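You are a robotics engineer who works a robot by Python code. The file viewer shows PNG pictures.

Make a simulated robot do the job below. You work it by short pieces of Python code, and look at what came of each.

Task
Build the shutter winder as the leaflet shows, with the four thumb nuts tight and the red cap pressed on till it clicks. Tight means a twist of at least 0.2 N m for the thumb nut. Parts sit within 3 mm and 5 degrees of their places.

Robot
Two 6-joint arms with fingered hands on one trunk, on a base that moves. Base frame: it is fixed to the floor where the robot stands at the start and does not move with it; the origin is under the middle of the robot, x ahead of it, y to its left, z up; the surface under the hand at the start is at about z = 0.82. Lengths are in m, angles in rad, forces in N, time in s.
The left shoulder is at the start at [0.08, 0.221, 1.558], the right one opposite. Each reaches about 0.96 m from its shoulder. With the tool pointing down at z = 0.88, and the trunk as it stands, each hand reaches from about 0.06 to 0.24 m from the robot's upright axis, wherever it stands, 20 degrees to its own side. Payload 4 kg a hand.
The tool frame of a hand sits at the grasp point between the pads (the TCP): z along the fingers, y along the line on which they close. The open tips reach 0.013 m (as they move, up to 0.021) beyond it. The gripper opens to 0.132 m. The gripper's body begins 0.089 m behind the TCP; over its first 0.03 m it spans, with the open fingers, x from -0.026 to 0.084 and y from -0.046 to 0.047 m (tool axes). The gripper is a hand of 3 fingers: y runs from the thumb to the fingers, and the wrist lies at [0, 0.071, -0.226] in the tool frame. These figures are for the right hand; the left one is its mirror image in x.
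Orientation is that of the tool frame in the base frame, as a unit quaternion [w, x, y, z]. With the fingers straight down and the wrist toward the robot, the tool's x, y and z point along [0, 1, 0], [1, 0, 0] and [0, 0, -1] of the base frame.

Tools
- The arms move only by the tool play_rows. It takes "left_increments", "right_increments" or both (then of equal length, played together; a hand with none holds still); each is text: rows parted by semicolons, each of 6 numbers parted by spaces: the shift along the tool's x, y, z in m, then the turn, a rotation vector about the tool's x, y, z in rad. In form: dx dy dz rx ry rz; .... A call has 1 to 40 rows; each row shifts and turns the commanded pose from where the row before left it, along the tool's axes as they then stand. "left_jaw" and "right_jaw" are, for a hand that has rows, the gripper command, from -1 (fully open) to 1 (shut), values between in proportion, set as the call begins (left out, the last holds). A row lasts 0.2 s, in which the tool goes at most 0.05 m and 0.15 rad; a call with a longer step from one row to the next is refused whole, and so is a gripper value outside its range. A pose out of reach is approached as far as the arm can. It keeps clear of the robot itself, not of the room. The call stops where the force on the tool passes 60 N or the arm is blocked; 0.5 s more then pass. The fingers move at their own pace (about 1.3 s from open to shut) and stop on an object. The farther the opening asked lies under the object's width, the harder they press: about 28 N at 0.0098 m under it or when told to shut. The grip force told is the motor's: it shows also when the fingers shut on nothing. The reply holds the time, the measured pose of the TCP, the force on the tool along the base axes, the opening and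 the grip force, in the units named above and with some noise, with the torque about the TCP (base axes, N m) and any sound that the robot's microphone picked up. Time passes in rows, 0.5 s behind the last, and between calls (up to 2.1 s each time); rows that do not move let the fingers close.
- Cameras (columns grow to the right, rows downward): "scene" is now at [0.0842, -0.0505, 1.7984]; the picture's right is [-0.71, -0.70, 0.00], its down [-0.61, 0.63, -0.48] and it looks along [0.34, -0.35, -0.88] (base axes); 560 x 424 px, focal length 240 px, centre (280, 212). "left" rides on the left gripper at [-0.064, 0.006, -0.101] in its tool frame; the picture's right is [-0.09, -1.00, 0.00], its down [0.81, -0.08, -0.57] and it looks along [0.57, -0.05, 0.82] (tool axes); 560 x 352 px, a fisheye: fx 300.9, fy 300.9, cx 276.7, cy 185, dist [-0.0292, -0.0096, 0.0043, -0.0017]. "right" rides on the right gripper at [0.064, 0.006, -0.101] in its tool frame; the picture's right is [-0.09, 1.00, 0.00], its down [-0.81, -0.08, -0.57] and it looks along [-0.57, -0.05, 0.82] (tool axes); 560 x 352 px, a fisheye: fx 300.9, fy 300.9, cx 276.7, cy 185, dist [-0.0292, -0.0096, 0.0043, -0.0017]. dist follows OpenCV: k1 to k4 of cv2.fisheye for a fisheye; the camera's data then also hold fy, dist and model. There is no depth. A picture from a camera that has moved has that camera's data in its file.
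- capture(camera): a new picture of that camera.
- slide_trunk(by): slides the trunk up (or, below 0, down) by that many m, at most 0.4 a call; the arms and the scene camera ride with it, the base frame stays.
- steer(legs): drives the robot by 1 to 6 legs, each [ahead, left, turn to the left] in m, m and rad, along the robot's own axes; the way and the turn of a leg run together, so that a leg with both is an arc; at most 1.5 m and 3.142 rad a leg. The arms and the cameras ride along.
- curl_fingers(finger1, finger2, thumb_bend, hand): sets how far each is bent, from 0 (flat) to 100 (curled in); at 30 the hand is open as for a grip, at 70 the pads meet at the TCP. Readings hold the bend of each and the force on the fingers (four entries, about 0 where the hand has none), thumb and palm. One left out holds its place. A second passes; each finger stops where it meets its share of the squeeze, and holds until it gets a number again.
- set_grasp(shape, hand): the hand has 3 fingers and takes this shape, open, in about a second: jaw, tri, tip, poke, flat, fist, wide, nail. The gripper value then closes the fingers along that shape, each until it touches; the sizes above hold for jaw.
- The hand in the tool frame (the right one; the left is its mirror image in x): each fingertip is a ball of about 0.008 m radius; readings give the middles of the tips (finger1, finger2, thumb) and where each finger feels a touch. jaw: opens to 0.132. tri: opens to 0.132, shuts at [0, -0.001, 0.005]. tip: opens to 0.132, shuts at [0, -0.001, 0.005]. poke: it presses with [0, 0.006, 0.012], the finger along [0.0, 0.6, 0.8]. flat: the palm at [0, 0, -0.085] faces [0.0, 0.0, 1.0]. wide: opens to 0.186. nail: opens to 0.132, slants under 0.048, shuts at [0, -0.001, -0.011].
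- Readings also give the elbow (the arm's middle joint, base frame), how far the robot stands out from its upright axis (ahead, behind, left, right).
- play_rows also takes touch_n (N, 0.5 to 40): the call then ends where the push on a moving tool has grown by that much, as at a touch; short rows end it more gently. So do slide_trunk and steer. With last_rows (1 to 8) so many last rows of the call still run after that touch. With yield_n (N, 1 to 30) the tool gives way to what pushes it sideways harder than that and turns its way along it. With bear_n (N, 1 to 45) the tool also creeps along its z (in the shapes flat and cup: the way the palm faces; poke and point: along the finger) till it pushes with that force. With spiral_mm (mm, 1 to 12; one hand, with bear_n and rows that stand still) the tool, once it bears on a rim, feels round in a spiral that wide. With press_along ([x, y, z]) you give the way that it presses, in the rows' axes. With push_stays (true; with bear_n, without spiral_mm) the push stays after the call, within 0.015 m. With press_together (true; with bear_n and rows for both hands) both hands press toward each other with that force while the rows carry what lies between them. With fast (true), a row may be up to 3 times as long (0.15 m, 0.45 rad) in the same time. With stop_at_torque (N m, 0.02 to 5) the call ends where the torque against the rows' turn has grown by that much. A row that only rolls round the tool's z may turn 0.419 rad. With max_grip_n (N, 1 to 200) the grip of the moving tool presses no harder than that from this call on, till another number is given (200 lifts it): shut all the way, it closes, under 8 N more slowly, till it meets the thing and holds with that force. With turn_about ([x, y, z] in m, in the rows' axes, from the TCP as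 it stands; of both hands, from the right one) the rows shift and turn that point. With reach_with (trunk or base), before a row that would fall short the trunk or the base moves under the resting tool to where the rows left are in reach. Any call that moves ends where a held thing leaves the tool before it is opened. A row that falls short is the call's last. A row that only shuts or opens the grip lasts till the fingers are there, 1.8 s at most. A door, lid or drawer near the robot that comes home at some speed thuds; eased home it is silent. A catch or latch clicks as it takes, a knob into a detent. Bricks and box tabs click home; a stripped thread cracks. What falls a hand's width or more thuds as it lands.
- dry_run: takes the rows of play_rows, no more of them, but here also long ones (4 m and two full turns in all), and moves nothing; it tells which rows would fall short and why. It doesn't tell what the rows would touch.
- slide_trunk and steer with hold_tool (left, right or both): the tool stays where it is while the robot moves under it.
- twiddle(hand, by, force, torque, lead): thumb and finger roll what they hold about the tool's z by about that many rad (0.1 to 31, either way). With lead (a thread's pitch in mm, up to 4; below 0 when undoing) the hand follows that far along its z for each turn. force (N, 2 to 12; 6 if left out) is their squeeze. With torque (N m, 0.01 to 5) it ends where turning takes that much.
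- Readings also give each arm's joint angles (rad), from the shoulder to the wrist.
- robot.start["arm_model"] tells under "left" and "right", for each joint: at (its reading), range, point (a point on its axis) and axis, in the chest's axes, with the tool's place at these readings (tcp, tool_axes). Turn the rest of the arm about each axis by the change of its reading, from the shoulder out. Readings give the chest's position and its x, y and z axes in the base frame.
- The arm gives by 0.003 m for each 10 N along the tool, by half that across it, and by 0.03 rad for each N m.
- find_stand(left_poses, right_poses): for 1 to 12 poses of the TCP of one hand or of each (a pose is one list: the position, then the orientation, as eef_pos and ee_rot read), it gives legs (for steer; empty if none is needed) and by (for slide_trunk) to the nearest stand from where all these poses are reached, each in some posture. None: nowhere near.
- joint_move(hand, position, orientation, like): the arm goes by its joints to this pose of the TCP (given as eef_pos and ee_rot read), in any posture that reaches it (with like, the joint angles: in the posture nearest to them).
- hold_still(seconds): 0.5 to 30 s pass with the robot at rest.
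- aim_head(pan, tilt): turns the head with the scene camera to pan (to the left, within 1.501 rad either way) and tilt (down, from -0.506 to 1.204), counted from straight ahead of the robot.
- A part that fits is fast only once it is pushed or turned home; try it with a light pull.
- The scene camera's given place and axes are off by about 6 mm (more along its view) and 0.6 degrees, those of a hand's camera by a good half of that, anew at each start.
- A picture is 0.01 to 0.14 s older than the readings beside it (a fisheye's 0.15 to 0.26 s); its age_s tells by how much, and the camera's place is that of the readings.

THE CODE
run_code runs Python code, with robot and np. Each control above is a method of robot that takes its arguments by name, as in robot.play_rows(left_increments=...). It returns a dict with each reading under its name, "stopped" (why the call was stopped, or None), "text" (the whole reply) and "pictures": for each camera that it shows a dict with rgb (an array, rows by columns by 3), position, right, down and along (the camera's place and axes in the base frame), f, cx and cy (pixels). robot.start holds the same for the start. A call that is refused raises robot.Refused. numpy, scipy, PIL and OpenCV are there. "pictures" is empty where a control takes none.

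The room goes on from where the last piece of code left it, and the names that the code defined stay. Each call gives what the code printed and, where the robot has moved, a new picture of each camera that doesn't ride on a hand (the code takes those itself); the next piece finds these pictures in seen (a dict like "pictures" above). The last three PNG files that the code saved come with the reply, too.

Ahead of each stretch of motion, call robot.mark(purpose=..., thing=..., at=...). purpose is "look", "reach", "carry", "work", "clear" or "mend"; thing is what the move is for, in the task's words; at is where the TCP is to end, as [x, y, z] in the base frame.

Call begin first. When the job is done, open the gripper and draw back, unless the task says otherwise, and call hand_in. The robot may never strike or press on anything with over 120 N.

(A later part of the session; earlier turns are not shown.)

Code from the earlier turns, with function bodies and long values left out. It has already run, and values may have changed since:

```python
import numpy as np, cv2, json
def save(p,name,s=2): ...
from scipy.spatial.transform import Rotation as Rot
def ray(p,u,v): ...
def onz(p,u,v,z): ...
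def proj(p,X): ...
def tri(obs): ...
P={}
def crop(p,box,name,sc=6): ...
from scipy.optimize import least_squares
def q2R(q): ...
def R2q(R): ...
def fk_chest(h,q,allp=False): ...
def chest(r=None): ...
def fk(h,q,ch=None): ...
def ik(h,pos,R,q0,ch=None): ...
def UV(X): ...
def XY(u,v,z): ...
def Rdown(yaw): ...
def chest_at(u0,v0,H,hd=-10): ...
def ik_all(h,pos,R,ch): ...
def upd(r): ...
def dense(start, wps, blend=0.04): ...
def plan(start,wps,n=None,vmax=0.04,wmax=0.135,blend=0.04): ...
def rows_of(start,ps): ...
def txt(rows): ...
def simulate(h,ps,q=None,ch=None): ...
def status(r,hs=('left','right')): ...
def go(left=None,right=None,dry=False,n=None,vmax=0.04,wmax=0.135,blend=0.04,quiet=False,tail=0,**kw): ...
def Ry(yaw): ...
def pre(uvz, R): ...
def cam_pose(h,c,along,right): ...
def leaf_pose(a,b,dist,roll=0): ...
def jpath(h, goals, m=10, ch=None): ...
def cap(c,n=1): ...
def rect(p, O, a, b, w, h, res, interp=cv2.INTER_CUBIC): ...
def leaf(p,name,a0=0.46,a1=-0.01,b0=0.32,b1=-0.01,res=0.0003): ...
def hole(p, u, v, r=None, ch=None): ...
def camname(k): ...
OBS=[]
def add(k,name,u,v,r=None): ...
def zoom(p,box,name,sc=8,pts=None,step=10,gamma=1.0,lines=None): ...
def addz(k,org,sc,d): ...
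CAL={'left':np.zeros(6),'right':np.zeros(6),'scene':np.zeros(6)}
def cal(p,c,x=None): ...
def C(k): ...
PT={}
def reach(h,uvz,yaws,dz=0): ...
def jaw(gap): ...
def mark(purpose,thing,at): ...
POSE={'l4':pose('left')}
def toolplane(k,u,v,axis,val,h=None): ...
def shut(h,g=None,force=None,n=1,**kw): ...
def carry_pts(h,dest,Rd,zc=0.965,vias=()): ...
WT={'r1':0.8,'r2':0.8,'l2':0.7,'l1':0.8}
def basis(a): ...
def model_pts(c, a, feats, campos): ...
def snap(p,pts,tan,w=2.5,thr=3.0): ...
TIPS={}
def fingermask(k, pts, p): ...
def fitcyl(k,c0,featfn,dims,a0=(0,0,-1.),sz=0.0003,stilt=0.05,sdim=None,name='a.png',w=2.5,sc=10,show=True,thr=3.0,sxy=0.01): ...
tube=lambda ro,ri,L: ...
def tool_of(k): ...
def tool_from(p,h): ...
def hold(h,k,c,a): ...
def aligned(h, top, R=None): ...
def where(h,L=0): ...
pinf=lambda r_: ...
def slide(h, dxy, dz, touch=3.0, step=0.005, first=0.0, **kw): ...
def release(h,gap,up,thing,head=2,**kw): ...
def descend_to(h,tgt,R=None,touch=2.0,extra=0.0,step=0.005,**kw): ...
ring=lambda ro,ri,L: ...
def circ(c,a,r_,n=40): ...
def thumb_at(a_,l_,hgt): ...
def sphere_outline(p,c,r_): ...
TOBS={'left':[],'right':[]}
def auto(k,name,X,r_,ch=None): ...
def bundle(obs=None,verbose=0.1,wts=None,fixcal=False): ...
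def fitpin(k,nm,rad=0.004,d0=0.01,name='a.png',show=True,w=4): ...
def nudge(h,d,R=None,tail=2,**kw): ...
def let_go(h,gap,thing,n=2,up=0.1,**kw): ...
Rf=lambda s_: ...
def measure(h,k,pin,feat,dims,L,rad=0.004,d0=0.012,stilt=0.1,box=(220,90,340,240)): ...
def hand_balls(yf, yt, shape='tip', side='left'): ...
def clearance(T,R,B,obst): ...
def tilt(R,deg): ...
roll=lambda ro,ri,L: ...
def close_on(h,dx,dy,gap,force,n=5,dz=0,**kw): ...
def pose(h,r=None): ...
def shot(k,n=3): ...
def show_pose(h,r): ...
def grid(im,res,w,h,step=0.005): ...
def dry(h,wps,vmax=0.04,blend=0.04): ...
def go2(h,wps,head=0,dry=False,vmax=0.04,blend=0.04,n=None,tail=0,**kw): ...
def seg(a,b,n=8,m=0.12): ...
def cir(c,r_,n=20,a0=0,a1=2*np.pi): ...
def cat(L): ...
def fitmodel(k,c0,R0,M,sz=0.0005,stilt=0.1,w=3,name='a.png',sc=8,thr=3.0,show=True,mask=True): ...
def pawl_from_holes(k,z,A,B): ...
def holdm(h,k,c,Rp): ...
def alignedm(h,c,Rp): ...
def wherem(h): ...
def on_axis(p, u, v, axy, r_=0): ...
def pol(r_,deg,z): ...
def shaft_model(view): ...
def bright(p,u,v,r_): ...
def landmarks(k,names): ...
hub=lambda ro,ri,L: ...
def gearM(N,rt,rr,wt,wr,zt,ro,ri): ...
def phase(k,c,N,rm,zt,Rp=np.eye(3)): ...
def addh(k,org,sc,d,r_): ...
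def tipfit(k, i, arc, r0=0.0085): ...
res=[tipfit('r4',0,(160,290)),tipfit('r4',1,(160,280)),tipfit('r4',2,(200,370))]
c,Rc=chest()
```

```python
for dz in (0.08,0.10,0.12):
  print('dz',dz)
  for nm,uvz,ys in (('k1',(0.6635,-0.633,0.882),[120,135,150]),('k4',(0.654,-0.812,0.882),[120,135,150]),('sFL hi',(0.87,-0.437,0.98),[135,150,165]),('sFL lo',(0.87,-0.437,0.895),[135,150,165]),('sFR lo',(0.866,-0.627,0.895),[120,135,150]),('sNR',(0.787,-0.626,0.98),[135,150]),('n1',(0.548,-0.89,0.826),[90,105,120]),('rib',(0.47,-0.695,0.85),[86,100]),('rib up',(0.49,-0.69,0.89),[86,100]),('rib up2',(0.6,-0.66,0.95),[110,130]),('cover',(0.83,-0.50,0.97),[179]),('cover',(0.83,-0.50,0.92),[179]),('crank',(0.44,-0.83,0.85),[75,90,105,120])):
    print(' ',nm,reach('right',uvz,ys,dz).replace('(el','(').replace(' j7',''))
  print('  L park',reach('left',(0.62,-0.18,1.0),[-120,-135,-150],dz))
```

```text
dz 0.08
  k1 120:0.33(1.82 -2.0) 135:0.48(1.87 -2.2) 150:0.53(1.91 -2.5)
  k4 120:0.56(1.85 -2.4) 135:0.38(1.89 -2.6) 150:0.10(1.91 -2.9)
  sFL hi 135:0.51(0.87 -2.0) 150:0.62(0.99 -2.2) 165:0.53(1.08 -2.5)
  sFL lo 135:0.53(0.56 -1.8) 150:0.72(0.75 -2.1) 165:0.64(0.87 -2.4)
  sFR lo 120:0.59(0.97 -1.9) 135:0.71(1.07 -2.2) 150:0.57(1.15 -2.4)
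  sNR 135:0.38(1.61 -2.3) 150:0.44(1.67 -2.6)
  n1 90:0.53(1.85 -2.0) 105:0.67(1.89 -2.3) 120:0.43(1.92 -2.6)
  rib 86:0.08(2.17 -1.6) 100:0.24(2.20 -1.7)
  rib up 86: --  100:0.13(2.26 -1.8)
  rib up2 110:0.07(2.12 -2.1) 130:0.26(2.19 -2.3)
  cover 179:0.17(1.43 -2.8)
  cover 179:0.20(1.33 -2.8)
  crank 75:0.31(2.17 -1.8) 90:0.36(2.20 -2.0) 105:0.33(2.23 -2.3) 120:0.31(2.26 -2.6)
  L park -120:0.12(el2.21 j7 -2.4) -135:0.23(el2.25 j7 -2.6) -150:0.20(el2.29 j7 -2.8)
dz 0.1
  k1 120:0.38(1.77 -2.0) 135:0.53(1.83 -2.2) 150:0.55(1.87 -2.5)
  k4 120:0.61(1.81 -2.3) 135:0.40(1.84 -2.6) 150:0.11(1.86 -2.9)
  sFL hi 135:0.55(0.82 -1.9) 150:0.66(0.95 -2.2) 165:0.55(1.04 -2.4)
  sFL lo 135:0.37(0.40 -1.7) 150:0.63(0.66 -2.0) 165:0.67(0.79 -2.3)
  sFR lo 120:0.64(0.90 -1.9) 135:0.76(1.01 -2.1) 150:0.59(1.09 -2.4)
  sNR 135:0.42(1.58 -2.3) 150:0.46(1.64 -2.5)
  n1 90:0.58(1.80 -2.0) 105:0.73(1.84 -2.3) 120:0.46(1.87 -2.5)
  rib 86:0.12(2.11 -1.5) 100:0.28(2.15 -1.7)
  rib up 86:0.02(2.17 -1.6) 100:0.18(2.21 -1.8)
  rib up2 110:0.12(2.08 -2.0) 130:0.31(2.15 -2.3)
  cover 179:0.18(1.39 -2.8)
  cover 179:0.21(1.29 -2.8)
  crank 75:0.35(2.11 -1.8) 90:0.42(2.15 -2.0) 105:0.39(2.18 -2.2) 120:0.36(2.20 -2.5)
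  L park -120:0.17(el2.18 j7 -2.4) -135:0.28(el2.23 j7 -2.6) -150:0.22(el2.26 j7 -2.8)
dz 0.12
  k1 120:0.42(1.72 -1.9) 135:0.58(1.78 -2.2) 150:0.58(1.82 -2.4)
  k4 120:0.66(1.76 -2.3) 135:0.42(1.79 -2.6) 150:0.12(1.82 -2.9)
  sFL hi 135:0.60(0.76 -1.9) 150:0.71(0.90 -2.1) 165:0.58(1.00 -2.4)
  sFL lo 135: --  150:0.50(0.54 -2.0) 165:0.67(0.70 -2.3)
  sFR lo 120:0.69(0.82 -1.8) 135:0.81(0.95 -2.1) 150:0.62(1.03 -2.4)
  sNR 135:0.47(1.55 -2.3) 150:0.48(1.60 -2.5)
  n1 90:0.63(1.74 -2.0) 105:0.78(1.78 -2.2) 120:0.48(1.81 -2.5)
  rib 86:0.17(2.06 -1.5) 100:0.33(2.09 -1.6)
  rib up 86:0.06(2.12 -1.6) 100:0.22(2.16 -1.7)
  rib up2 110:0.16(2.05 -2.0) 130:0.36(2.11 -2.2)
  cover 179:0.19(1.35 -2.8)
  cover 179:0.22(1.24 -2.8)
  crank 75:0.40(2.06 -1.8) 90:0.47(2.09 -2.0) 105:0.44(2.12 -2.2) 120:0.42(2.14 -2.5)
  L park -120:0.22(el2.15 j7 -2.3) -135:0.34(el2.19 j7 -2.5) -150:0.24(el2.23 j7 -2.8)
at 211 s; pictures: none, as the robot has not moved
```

```python
T,R=pose('left'); mark('clear','blue gear',T+[0,0,0.10])
r=upd(robot.slide_trunk(by=0.10)); status(r,('left','right'))
shot('l80')
YK=138; Rk=Ry(YK); ZK=0.8924-0.010
Tk=np.r_[PT['k1'][:2],ZK]-Rk@np.array([0,0.0025,0])
mark('reach','black sleeve',Tk)
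r=upd(robot.set_grasp(shape='tip',hand='right')); status(r,('right',))
wl=[(XY(0.64,-0.20,1.0),Ry(-138))]
wr=[(np.r_[Tk[:2],0.965],Rk),(Tk,Rk)]
go(wl,wr,dry=True)
zoom(P['l80'],(0,0,560,352),'a.png',2)
```

```text
t 212.8 stopped None
left uvz [ 0.8281 -0.5334  0.9839] yaw -168.5 tilt [ 0.001 -0.013] F [-0.5, 0.3, 0.5] T [0.0, 0.01, 0.0] gap 0.0709 gf 0.1
right uvz [ 0.5888 -0.8787  1.0892] yaw 114.5 tilt [ 0.001 -0.002] F [-0.6, 0.0, -0.1] T [0.0, -0.01, -0.01] gap 0.132 gf 0.1
t 213.7 stopped None
right uvz [ 0.59  -0.879  1.091] yaw 114.4 tilt [ 0.001 -0.002] F [0.1, 0.9, -1.1] T [0.02, -0.01, 0.0] gap 0.132 gf 0.0
left 12 maxerr 0.0000 minmargin 0.29(end 0.29) elbow zmin 1.034 qend [-0.06  0.1   0.    2.17 -0.5  -1.72 -2.56]
right 12 maxerr 0.0000 minmargin 0.09(end 0.56) elbow zmin 1.037 qend [-0.21  0.06  0.    1.84 -0.54 -1.45 -2.26]
every row is in reach
left fingertips at the last pose, as now bent (base frame): [[0.55, -0.322, 0.996], [0.563, -0.343, 0.996], [0.632, -0.285, 0.996]]
right fingertips at the last pose, as now bent (base frame): [[0.49, -0.69, 0.875], [0.509, -0.676, 0.875], [0.591, -0.8, 0.876]]
at 214 s; pictures: scene, a.png
```

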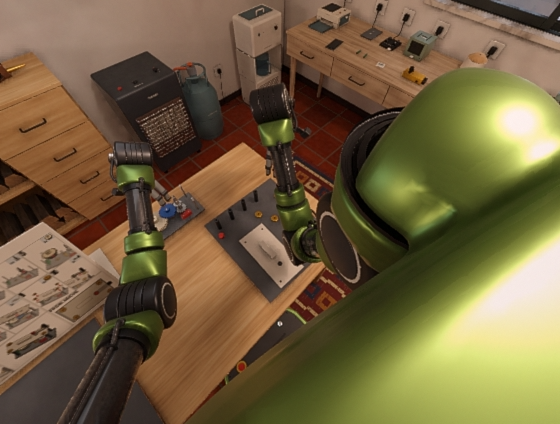

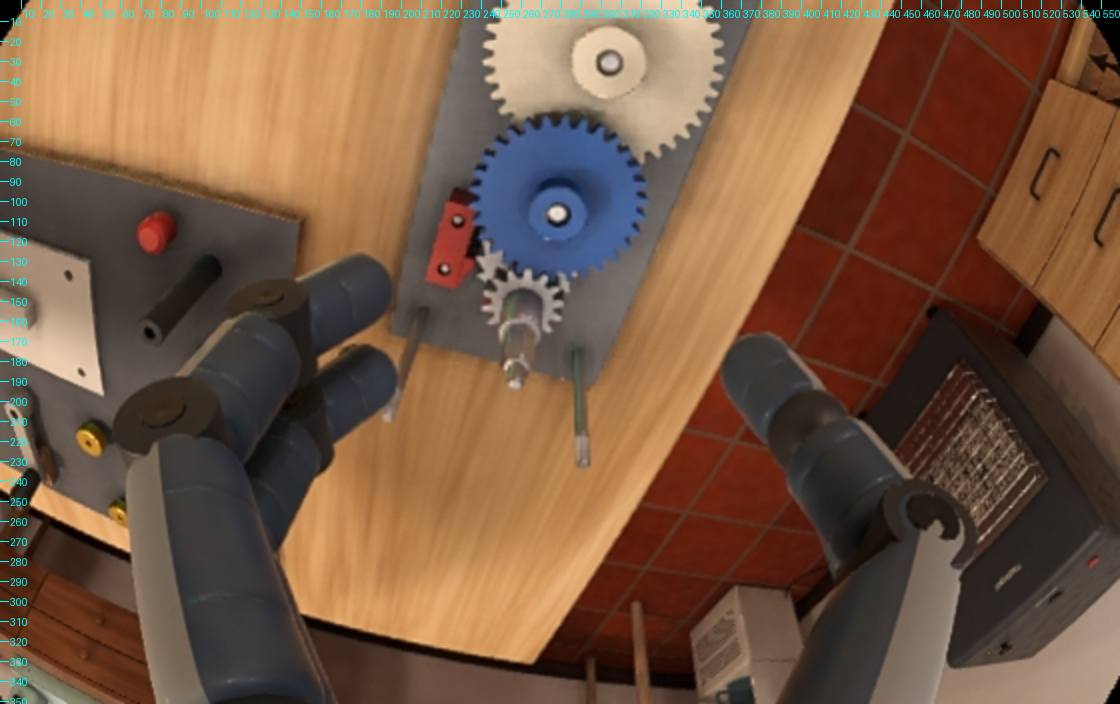

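```python
r=go(wl,wr,tail=3,right_jaw=jaw(0.034))
print(r['right_fingertips'])
shot('r5'); shot('l81'); zoom(P['r5'],(0,0,560,352),'a.png',2,gamma=0.7); zoom(P['l81'],(0,0,560,352),'c.png',2)
dS=np.array([0.0075,0.0030,0.065])
c,a,_=fitcyl('r5',PT['k1'],tube,dS,sz=0.0003,stilt=0.001,w=6,name='b.png',thr=1.5,sc=8)
T,R=pose('right'); print(np.round(R.T@(c-T)*1000,1))
```

```text
t 217.5 stopped None
left uvz [ 0.6399 -0.2014  1.001 ] yaw -137.7 tilt [-0.008 -0.004] F [0.3, -0.2, -0.4] T [-0.02, -0.03, 0.0] gap 0.0709 gf 0.1
right uvz [ 0.6648 -0.6365  0.8805] yaw 138.1 tilt [0.002 0.005] F [-0.8, -0.3, 0.8] T [-0.01, -0.02, 0.02] gap 0.0336 gf 0.1
[[0.0117, 0.026, 0.0054], [-0.0125, 0.0244, 0.0047], [0.0007, -0.0258, 0.0041]]
fit top [ 0.6643 -0.6344  0.8924] axis [0. 0.] dims [ 7.5  3.  65. ] n 101 rms 0.34
[ -1.3   1.8 -11.9]
at 218 s; pictures: scene, a.png, c.png, b.png
```

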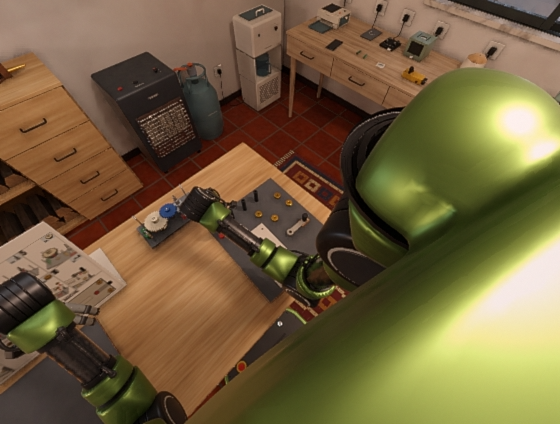

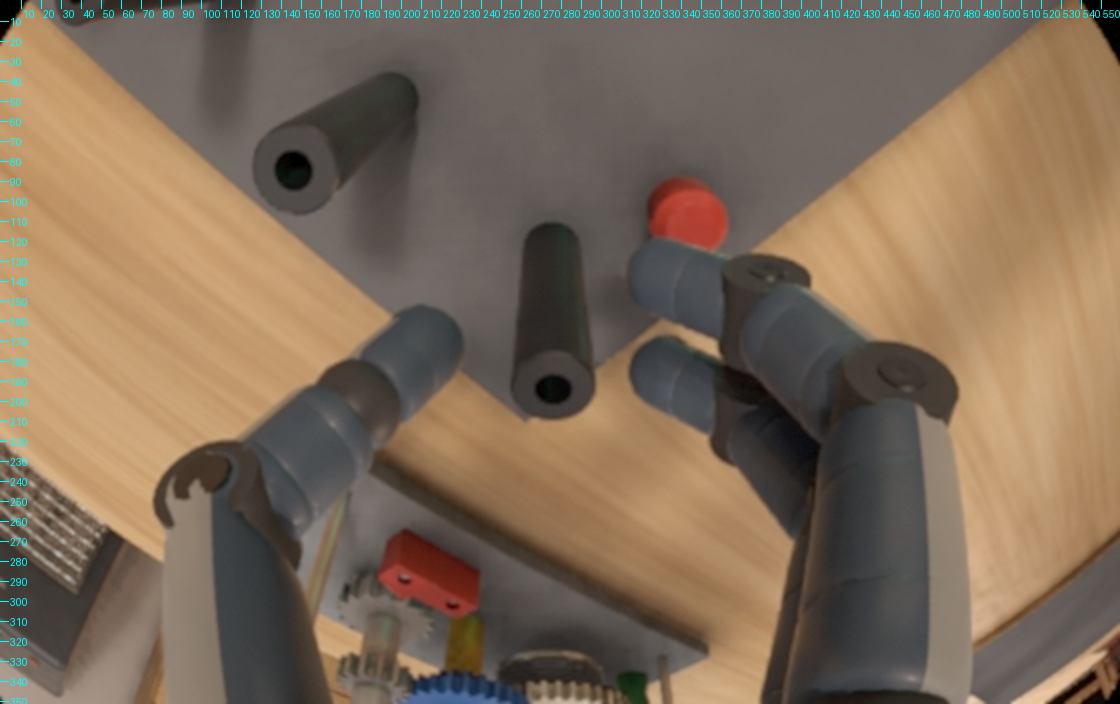

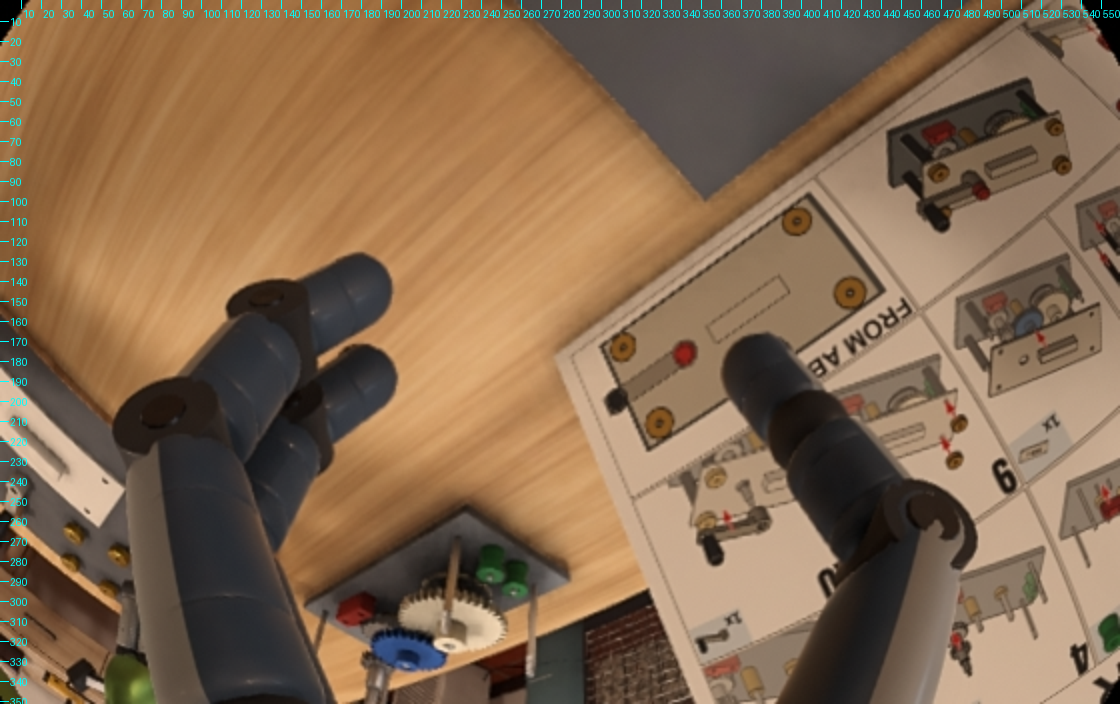

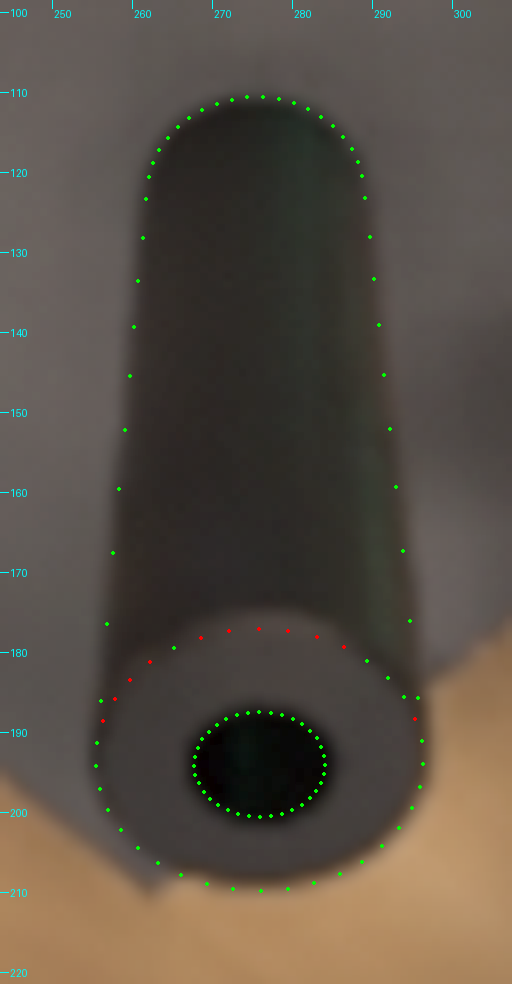

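```python
c,a,d1=fitcyl('r5',c,tube,[0.0076,0.0033,0.065],sz=0.003,stilt=0.001,sdim=[0.001,0.001,0.003],w=3,name='b.png',thr=1.0,sc=8)
T,R=pose('right'); print(np.round(R.T@(c-T)*1000,1))
c2,a,d2=fitcyl('r5',PT['k2']+(c-PT['k1']),tube,d1,sz=0.003,stilt=0.001,sdim=[0.001,0.001,0.003],w=3,name='a.png',thr=1.0,sc=8)
res=[tipfit('r5',0,(120,280),0.008),tipfit('r5',1,(120,280),0.008),tipfit('r5',2,(230,400),0.009)]
for q in res: print(q[1],q[2]*1000)
zoom(P['r5'],(170,100,380,230),'c.png',6,lines=[q[3] for q in res],pts=[q[1] for q in res],gamma=0.7)
```

```text
fit top [ 0.6645 -0.6341  0.8922] axis [ 0. -0.] dims [ 7.71  3.18 64.6 ] n 103 rms 0.16
[ -1.6   1.9 -11.6]
fit top [ 0.661  -0.6941  0.8921] axis [-0. -0.] dims [ 7.76  3.25 64.44] n 100 rms 0.16
[332.435 137.596] [-0.6419  0.3009  7.8575]
[332.5589 185.7583] [ 1.1467 -1.0214  7.9763]
[210.1859 173.3159] [0.2633 0.4917 8.8729]
at 218 s; pictures: b.png, a.png, c.png
```

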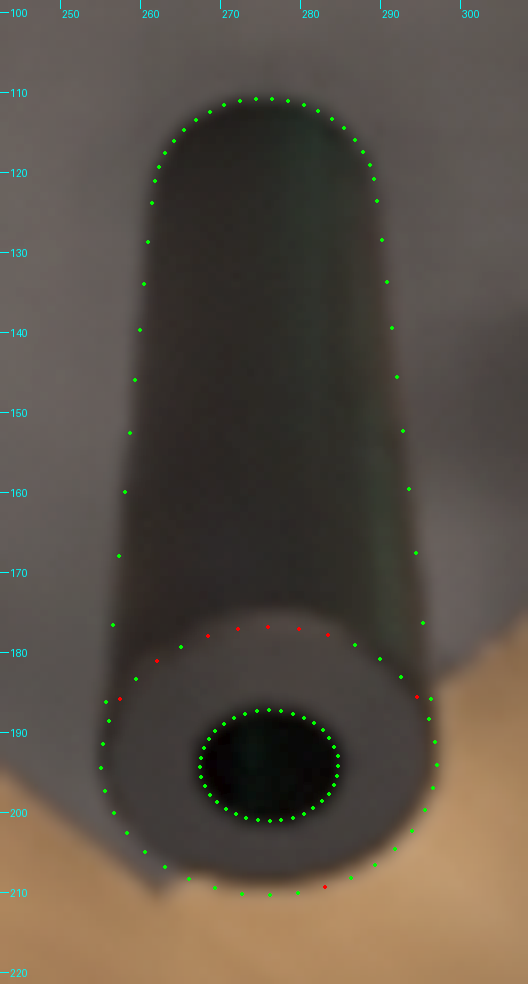

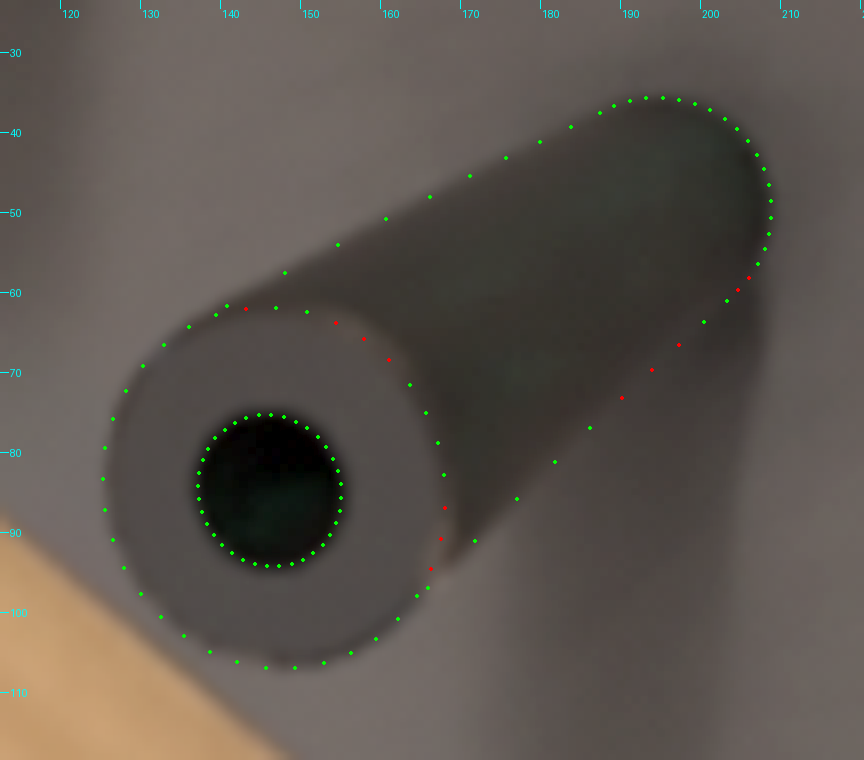

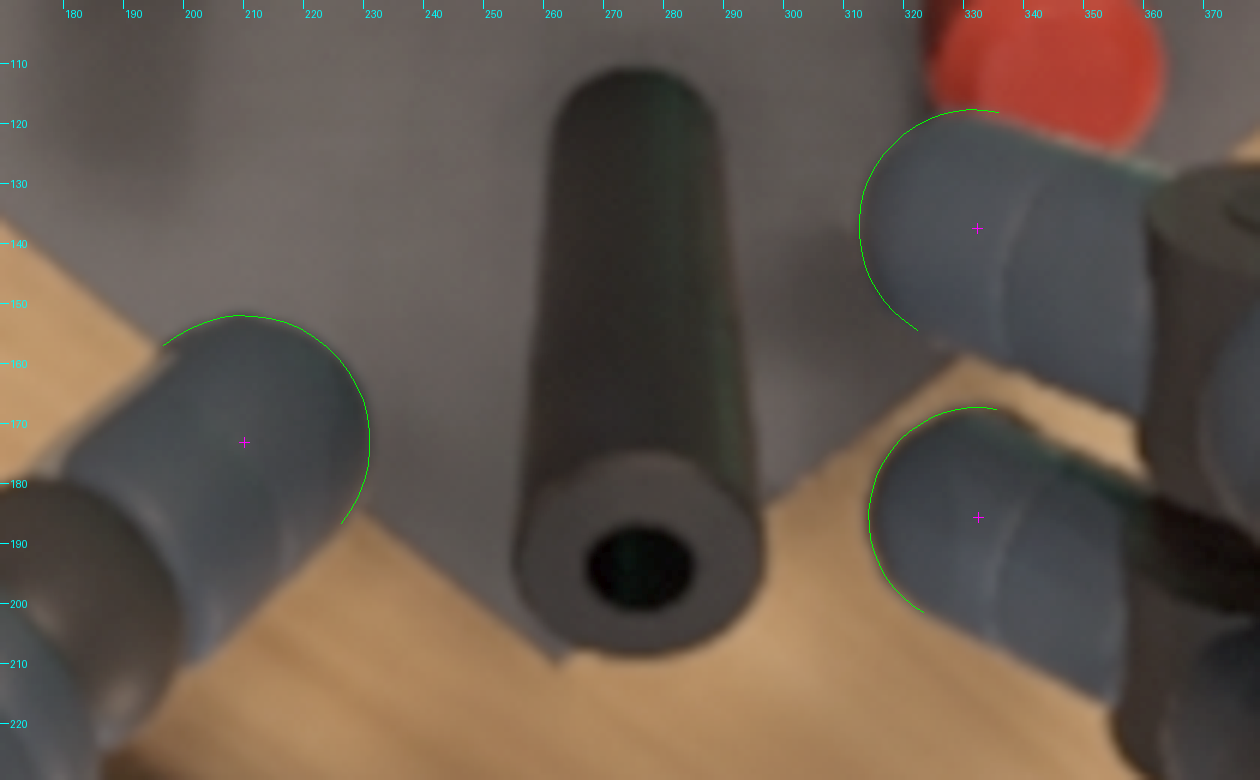

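```python
slv=lambda ro,ri,L:[('full',0,ri),('near',L,ro),('side',0.004,L-0.002,ro),('far',0.0005,ro)]
dS=np.array([0.00765,0.0032,0.0648])
r=close_on('right',-0.0016,-0.0005,0.002,10,n=4)
shot('r6')
c,a,_=fitcyl('r6',c,slv,dS,sz=0.0003,stilt=0.1,w=4,name='b.png',thr=1.0,sc=8); hold('right','r6',c,a)
```

```text
t 219.2 stopped None
right uvz [ 0.6664 -0.635   0.8797] yaw 137.9 tilt [0.002 0.005] F [0.7, -0.3, 0.5] T [0.02, -0.03, -0.03] gap 0.0073 gf 6.6
[[0.012, 0.011, 0.0053], [-0.0115, 0.0108, 0.0054], [0.0005, -0.0109, 0.0028]] [[0.0066, 0.0071, 0.0053], [-0.0073, 0.008, 0.0051], [0.0008, -0.0038, 0.0044]] [3.4, 3.7, 0.0, 0.0, 6.3, 0.1]
fit top [ 0.6647 -0.6325  0.8922] axis [ 0.008 -0.   ] dims [ 7.65  3.2  64.8 ] n 77 rms 0.18
in hand (array([-0.0008,  0.003 , -0.0125]), array([-0.001 , -0.0074,  1.    ]))
at 219 s; pictures: scene, b.png
```

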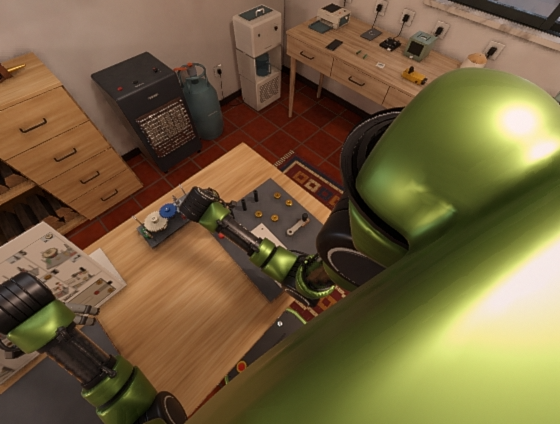

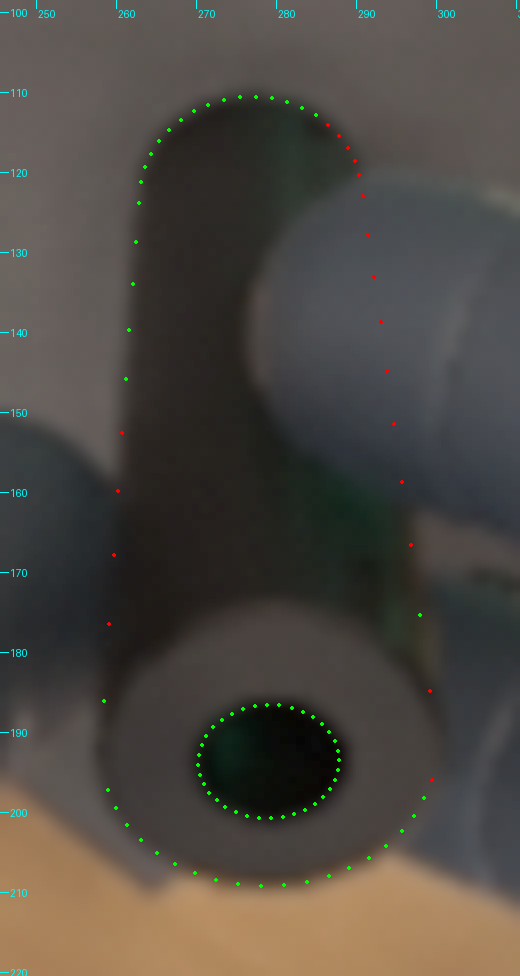

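```python
LS=0.0648
def carry_sleeve(stud,yaw,k,via=None):
    T,R=pose('right')
    Tt,Rt=aligned('right',PT[stud+'_t']+[0,0,LS+0.008],Ry(yaw))
    mid=T+(Tt-T)*0.35; 
    wps=[(T+[0,0,0.05],R),(np.r_[mid[:2],Tt[2]+0.014],Rot.from_rotvec(0.5*Rot.from_matrix(Rt@R.T).as_rotvec()).as_matrix()@R),(np.r_[Tt[:2],Tt[2]+0.014],Rt),(Tt,Rt)]
    mark('carry','black sleeve',Tt)
    r=go2('right',wps,vmax=0.035,blend=0.025,tail=3); print(r['right_fingertips'],r['right_finger forces'])
    shot(k); zoom(P[k],(0,0,560,352),'a.png',2,gamma=0.7)
    c0,a0=where('right'); c,a,_=fitcyl(k,c0,slv,dS,a0=a0,sz=0.0004,stilt=0.1,w=5,name='b.png',thr=1.0,sc=8); hold('right',k,c,a)
    return c,a
c,a=carry_sleeve('sFL',150,'r7')
zoom(P['r7'],(230,60,330,160),'c.png',9,gamma=0.7,pts=[proj(C('r7'),PT['sFL_t'])[0],proj(C('r7'),PT['sFL_b'])[0],proj(C('r7'),c+a*LS)[0]])
```

```text
t 223.0 stopped None
right uvz [ 0.8743 -0.4389  0.9713] yaw 150.1 tilt [-0.012 -0.001] F [-0.2, 0.5, 0.8] T [0.02, -0.01, -0.02] gap 0.0074 gf 9.7
  err mm [ 1.9  0.5 -0.6] maxerr 0.0000 minmargin 0.38(end 0.68) elbow zmin 1.038 qend [-0.42  0.82  0.    0.92 -0.55 -1.32 -2.18]
[[0.012, 0.011, 0.0053], [-0.0115, 0.0108, 0.0054], [0.0001, -0.0096, 0.0038]] [4.8, 4.8, 0.0, 0.0, 8.1, 0.1]
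fit top [ 0.8705 -0.4354  0.9839] axis [ 0.044 -0.046] dims [ 7.65  3.2  64.8 ] n 77 rms 0.2
in hand (array([-0.0012,  0.0052, -0.0126]), array([ 0.0165, -0.0691,  0.9975]))
at 223 s; pictures: scene, a.png, b.png, c.png
```

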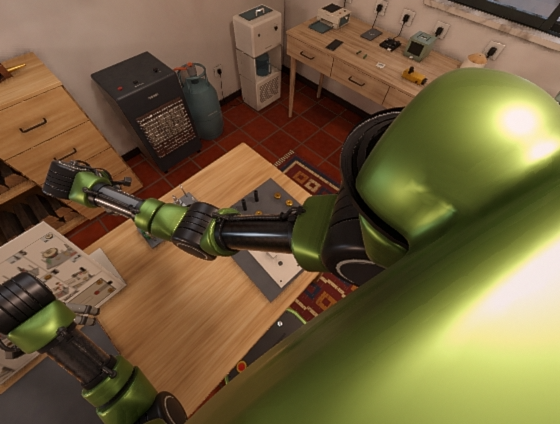

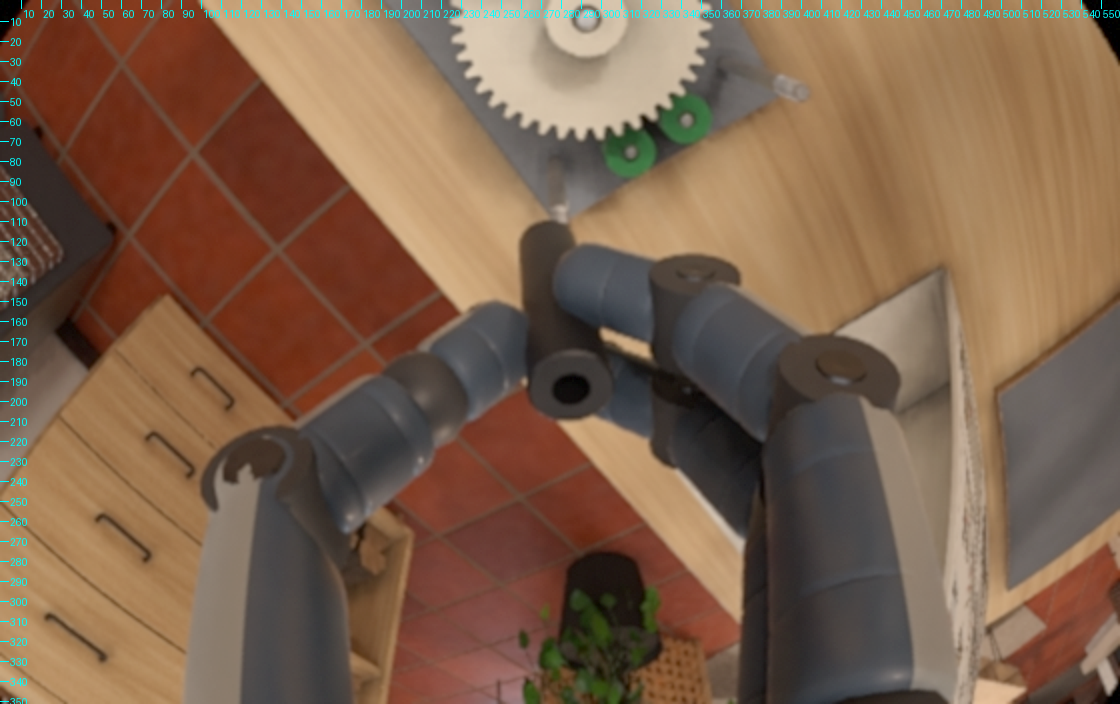

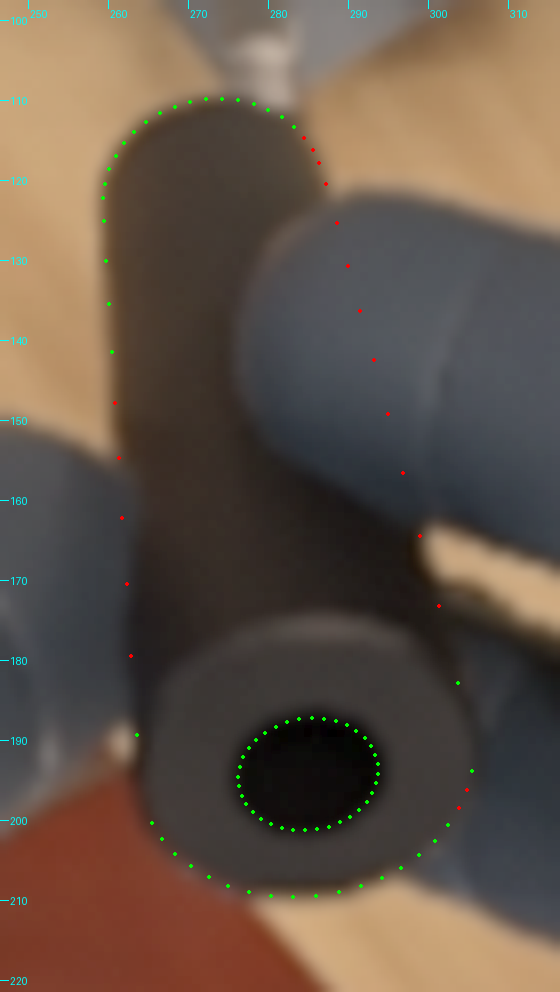

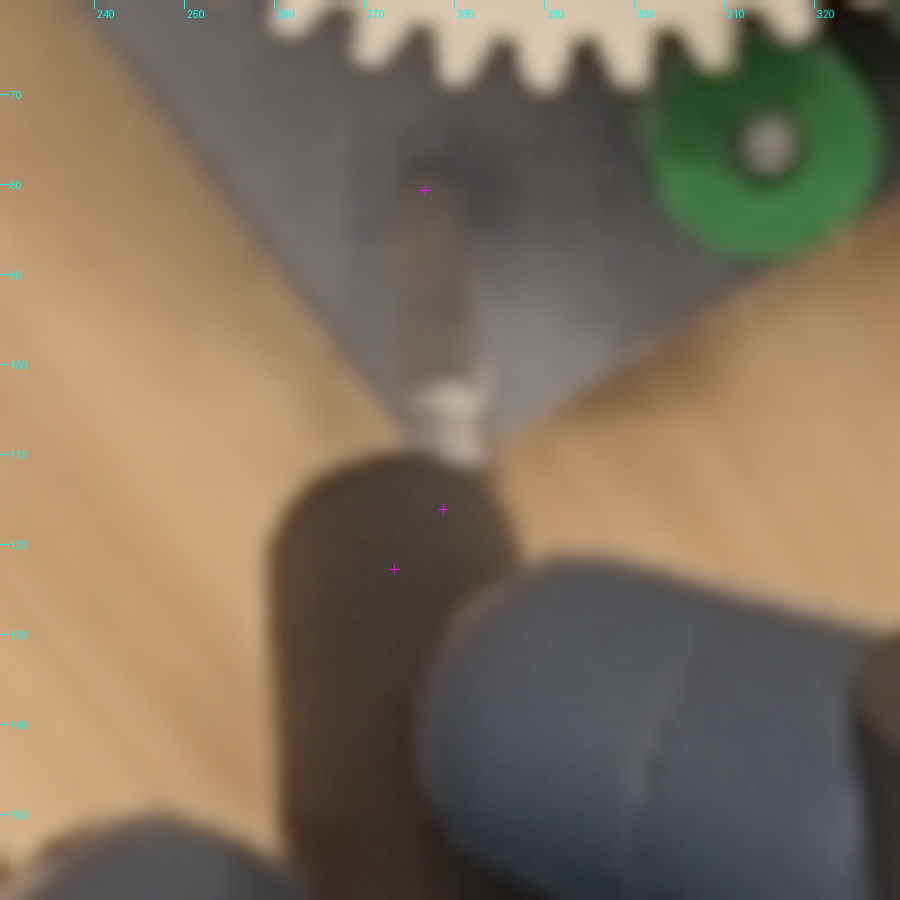

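```python
d=landmarks('r7',[('gN_t',4),('gF_t',4),('pL_t',5)])
shot('l82'); p=C('l82')
zoom(P['l82'],(200,250,320,352),'a.png',8,gamma=0.7,pts=[proj(p,PT[n_])[0] for n_ in ('sFL_t','sFL_b','sNL_t','sNL_b','pL_t','cNL','cFL')]+[proj(p,c+a*LS)[0]])
p=C('r7'); zoom(P['r7'],(250,0,420,120),'b.png',7,gamma=0.7,pts=[proj(p,PT[n_])[0] for n_ in ('sFL_t','sFL_b','sNL_t','sNL_b','pL_t','cNL','cFL','gN_t','gF_t')])
print('stud-bottom',np.round(UV(PT['sFL_t']+d-(c+a*LS))*1000,1))
```

```text
gN_t [-0.5  0.3]  gF_t [-0.4  0.4]  pL_t [-0.5 -0.6]
stud-bottom [-3.6  1.  -7.6]
at 223 s; pictures: a.png, b.png
```

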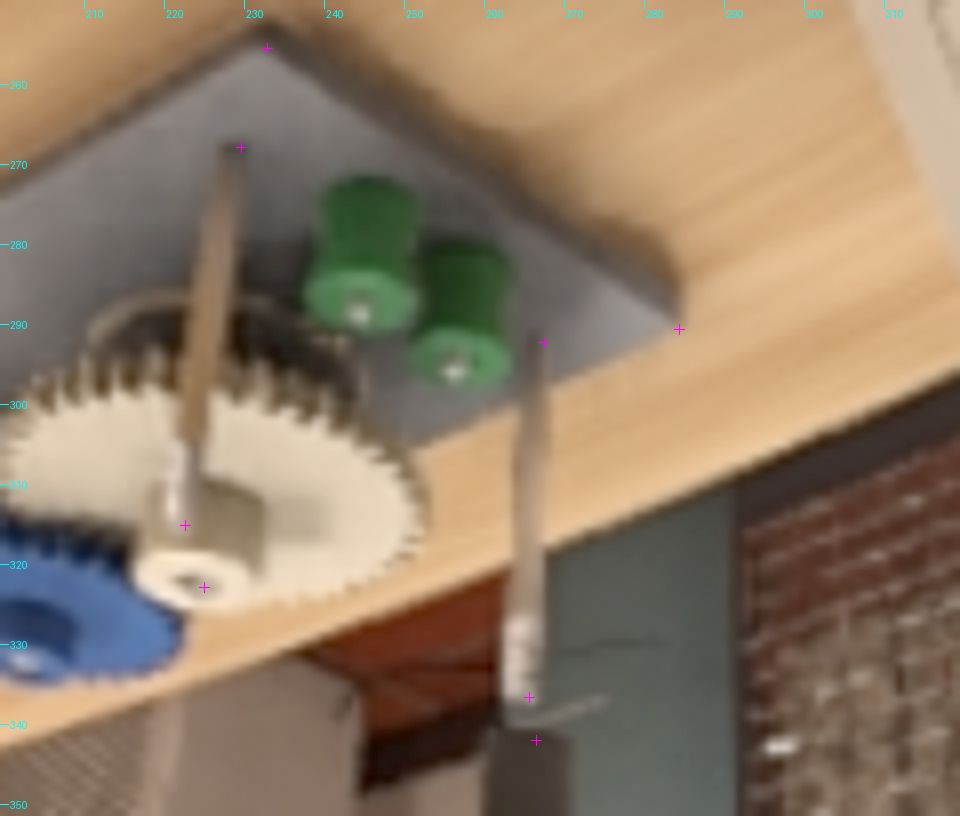

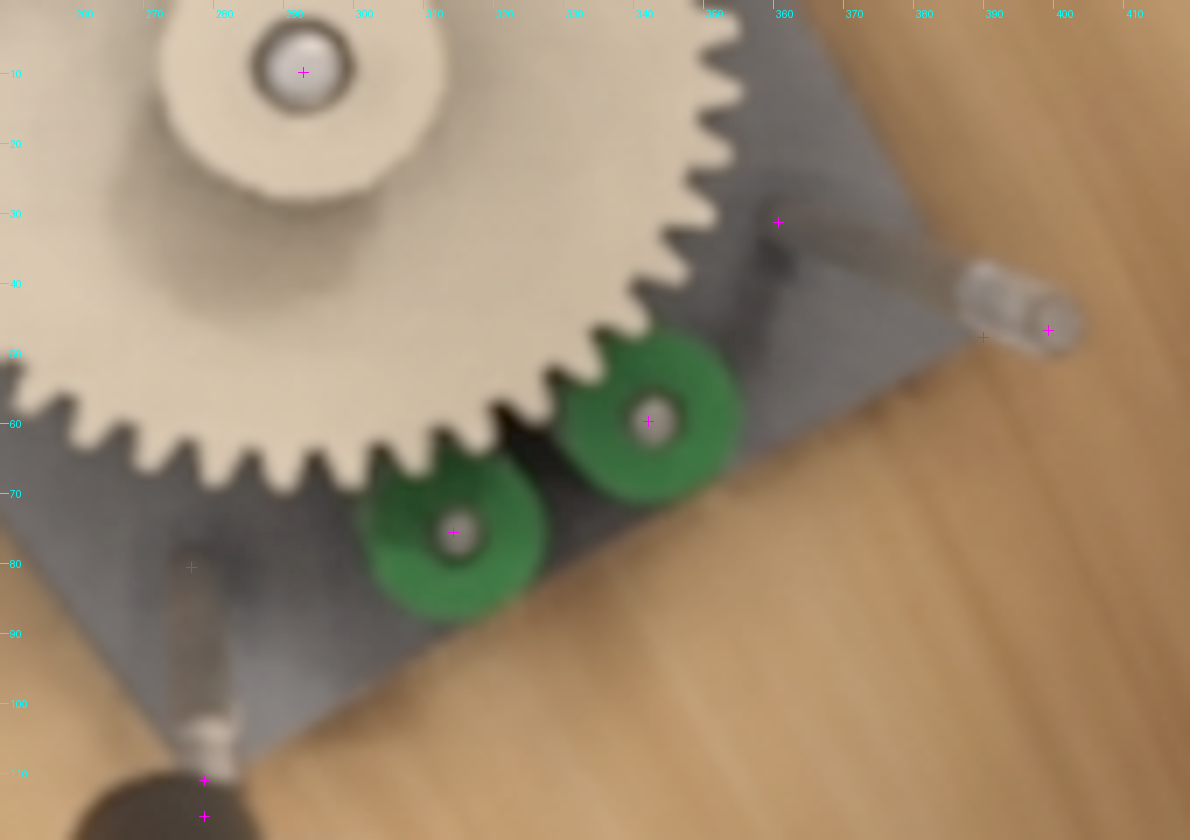

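```python
def realign(stud,d,k,lm,gapz=0.004):
    Tt,Rt=aligned('right',PT[stud+'_t']+np.r_[d[:2],0]+[0,0,LS+gapz])
    mark('carry','black sleeve',np.r_[Tt[:2],0.895])
    r=nudge('right',Tt-pose('right')[0],Rt,tail=3)
    shot(k); d=landmarks(k,lm)
    c0,a0=where('right'); c,a,_=fitcyl(k,c0,slv,dS,a0=a0,sz=0.0004,stilt=0.1,w=3,name='b.png',thr=1.0,sc=8); hold('right',k,c,a)
    e=PT[stud+'_t']+d-(c+a*LS); print('stud-bottom',np.round(UV(e)*1000,1)); return c,a,e
c,a,e=realign('sFL',d,'r8',[('gN_t',4),('gF_t',4),('pL_t',5)])
shot('l83'); p=C('l83')
zoom(P['l83'],(245,310,290,352),'a.png',16,gamma=0.7,pts=[proj(p,PT['sFL_t'])[0],proj(p,c+a*LS)[0]])
```

```text
t 223.8 None asked [-1.3 -1.4 -3.8] moved [-1.7 -1.  -4.5] F [-0.1, -0.5, 0.5]
  gN_t [-0.5  1.5]  gF_t [-0.5  1.8]  pL_t [-0.3  1. ]
fit top [ 0.8694 -0.437   0.9798] axis [ 0.002 -0.006] dims [ 7.65  3.2  64.8 ] n 78 rms 0.17
in hand (array([-0.0011,  0.0052, -0.0127]), array([ 0.0146, -0.0706,  0.9974]))
stud-bottom [ 0.3  1.4 -3.4]
at 224 s; pictures: scene, b.png, a.png
```

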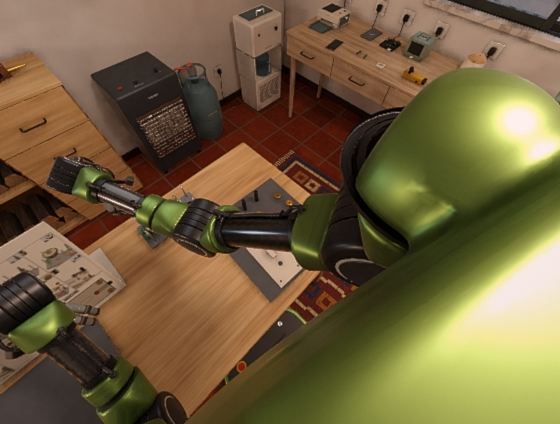

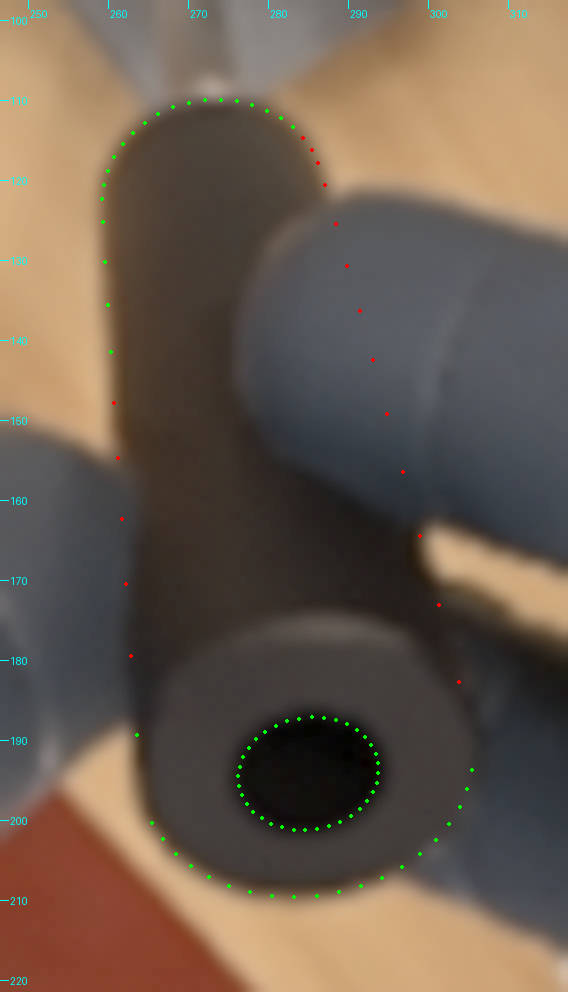

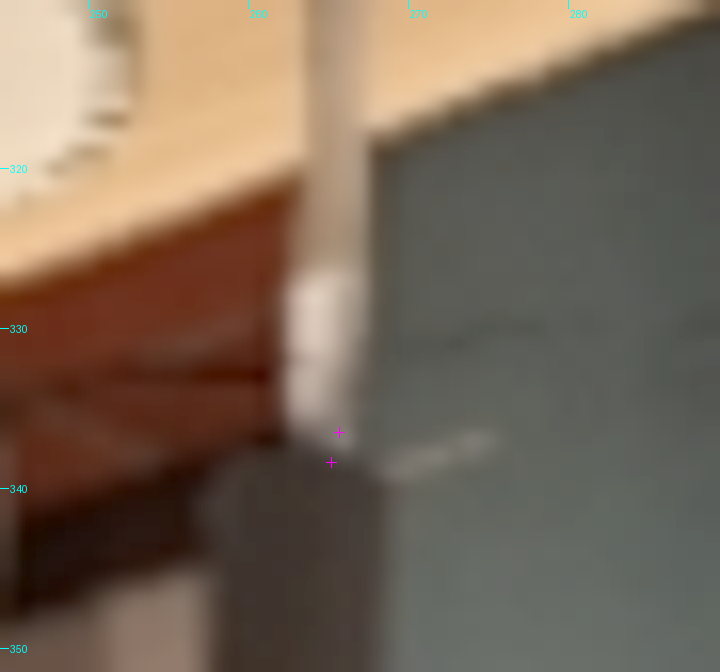

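```python
r=slide('right',XY(0.0006,0.0017,0)-XY(0,0,0),0.072,touch=3.5,step=0.005)
print(r['right_finger forces'])
shot('r9'); zoom(P['r9'],(150,20,410,260),'a.png',4,gamma=0.7)
c0,a0=where('right'); c,a,_=fitcyl('r9',c0,slv,dS,a0=a0,sz=0.001,stilt=0.1,w=4,name='b.png',thr=1.0,sc=8,show=False)
```

```text
t 226.0 stopped stopped in row 8 (right hand): the force on the tool changed by as much as was asked; the commanded pose now lies on the row's line, as far along as the tool got
right uvz [ 0.8724 -0.4383  0.9485] yaw 150.1 tilt [-0.055  0.04 ] F [-0.1, 0.2, 1.0] T [0.01, 0.01, 0.01] gap 0.0061 gf 9.4
moved [ -0.2952   1.6742 -18.3   ]
[5.4, 5.1, 0.0, 0.0, 8.5, 0.1]
fit top [ 0.8695 -0.4359  0.9622] axis [-0.002 -0.008] dims [ 7.65  3.2  64.8 ] n 82 rms 0.13
at 226 s; pictures: scene, a.png
```

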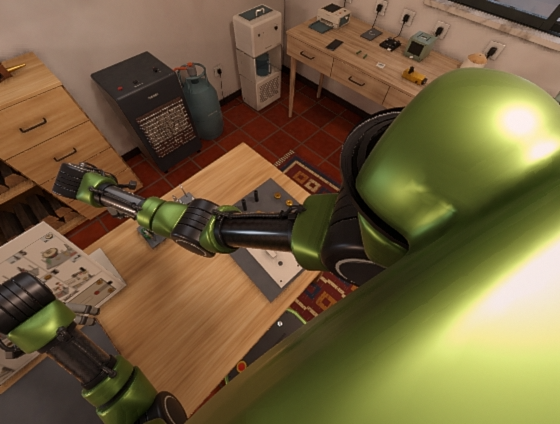

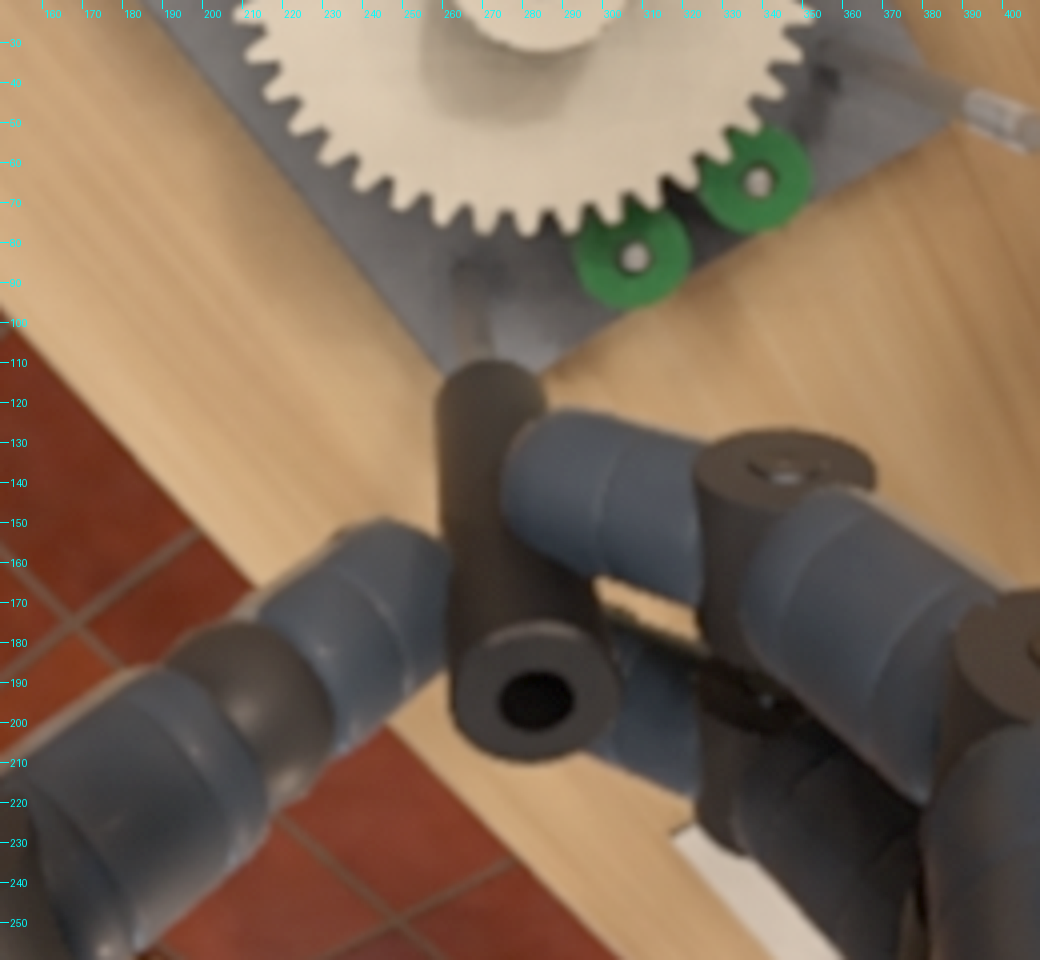

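```python
shot('l84'); p=C('l84')
zoom(P['l84'],(235,290,300,352),'a.png',12,gamma=0.7,pts=[proj(p,PT['sFL_t'])[0],proj(p,c+a*LS)[0]])
d=landmarks('r9',[('gN_t',4),('gF_t',4)]); print(np.round(UV(PT['sFL_t']+d-(c+a*LS))*1000,1))
```

```text
gN_t [-0.5  1.1]  gF_t [-0.1  1.4]
[ 0.6  0.3 14.3]
at 226 s; pictures: a.png
```

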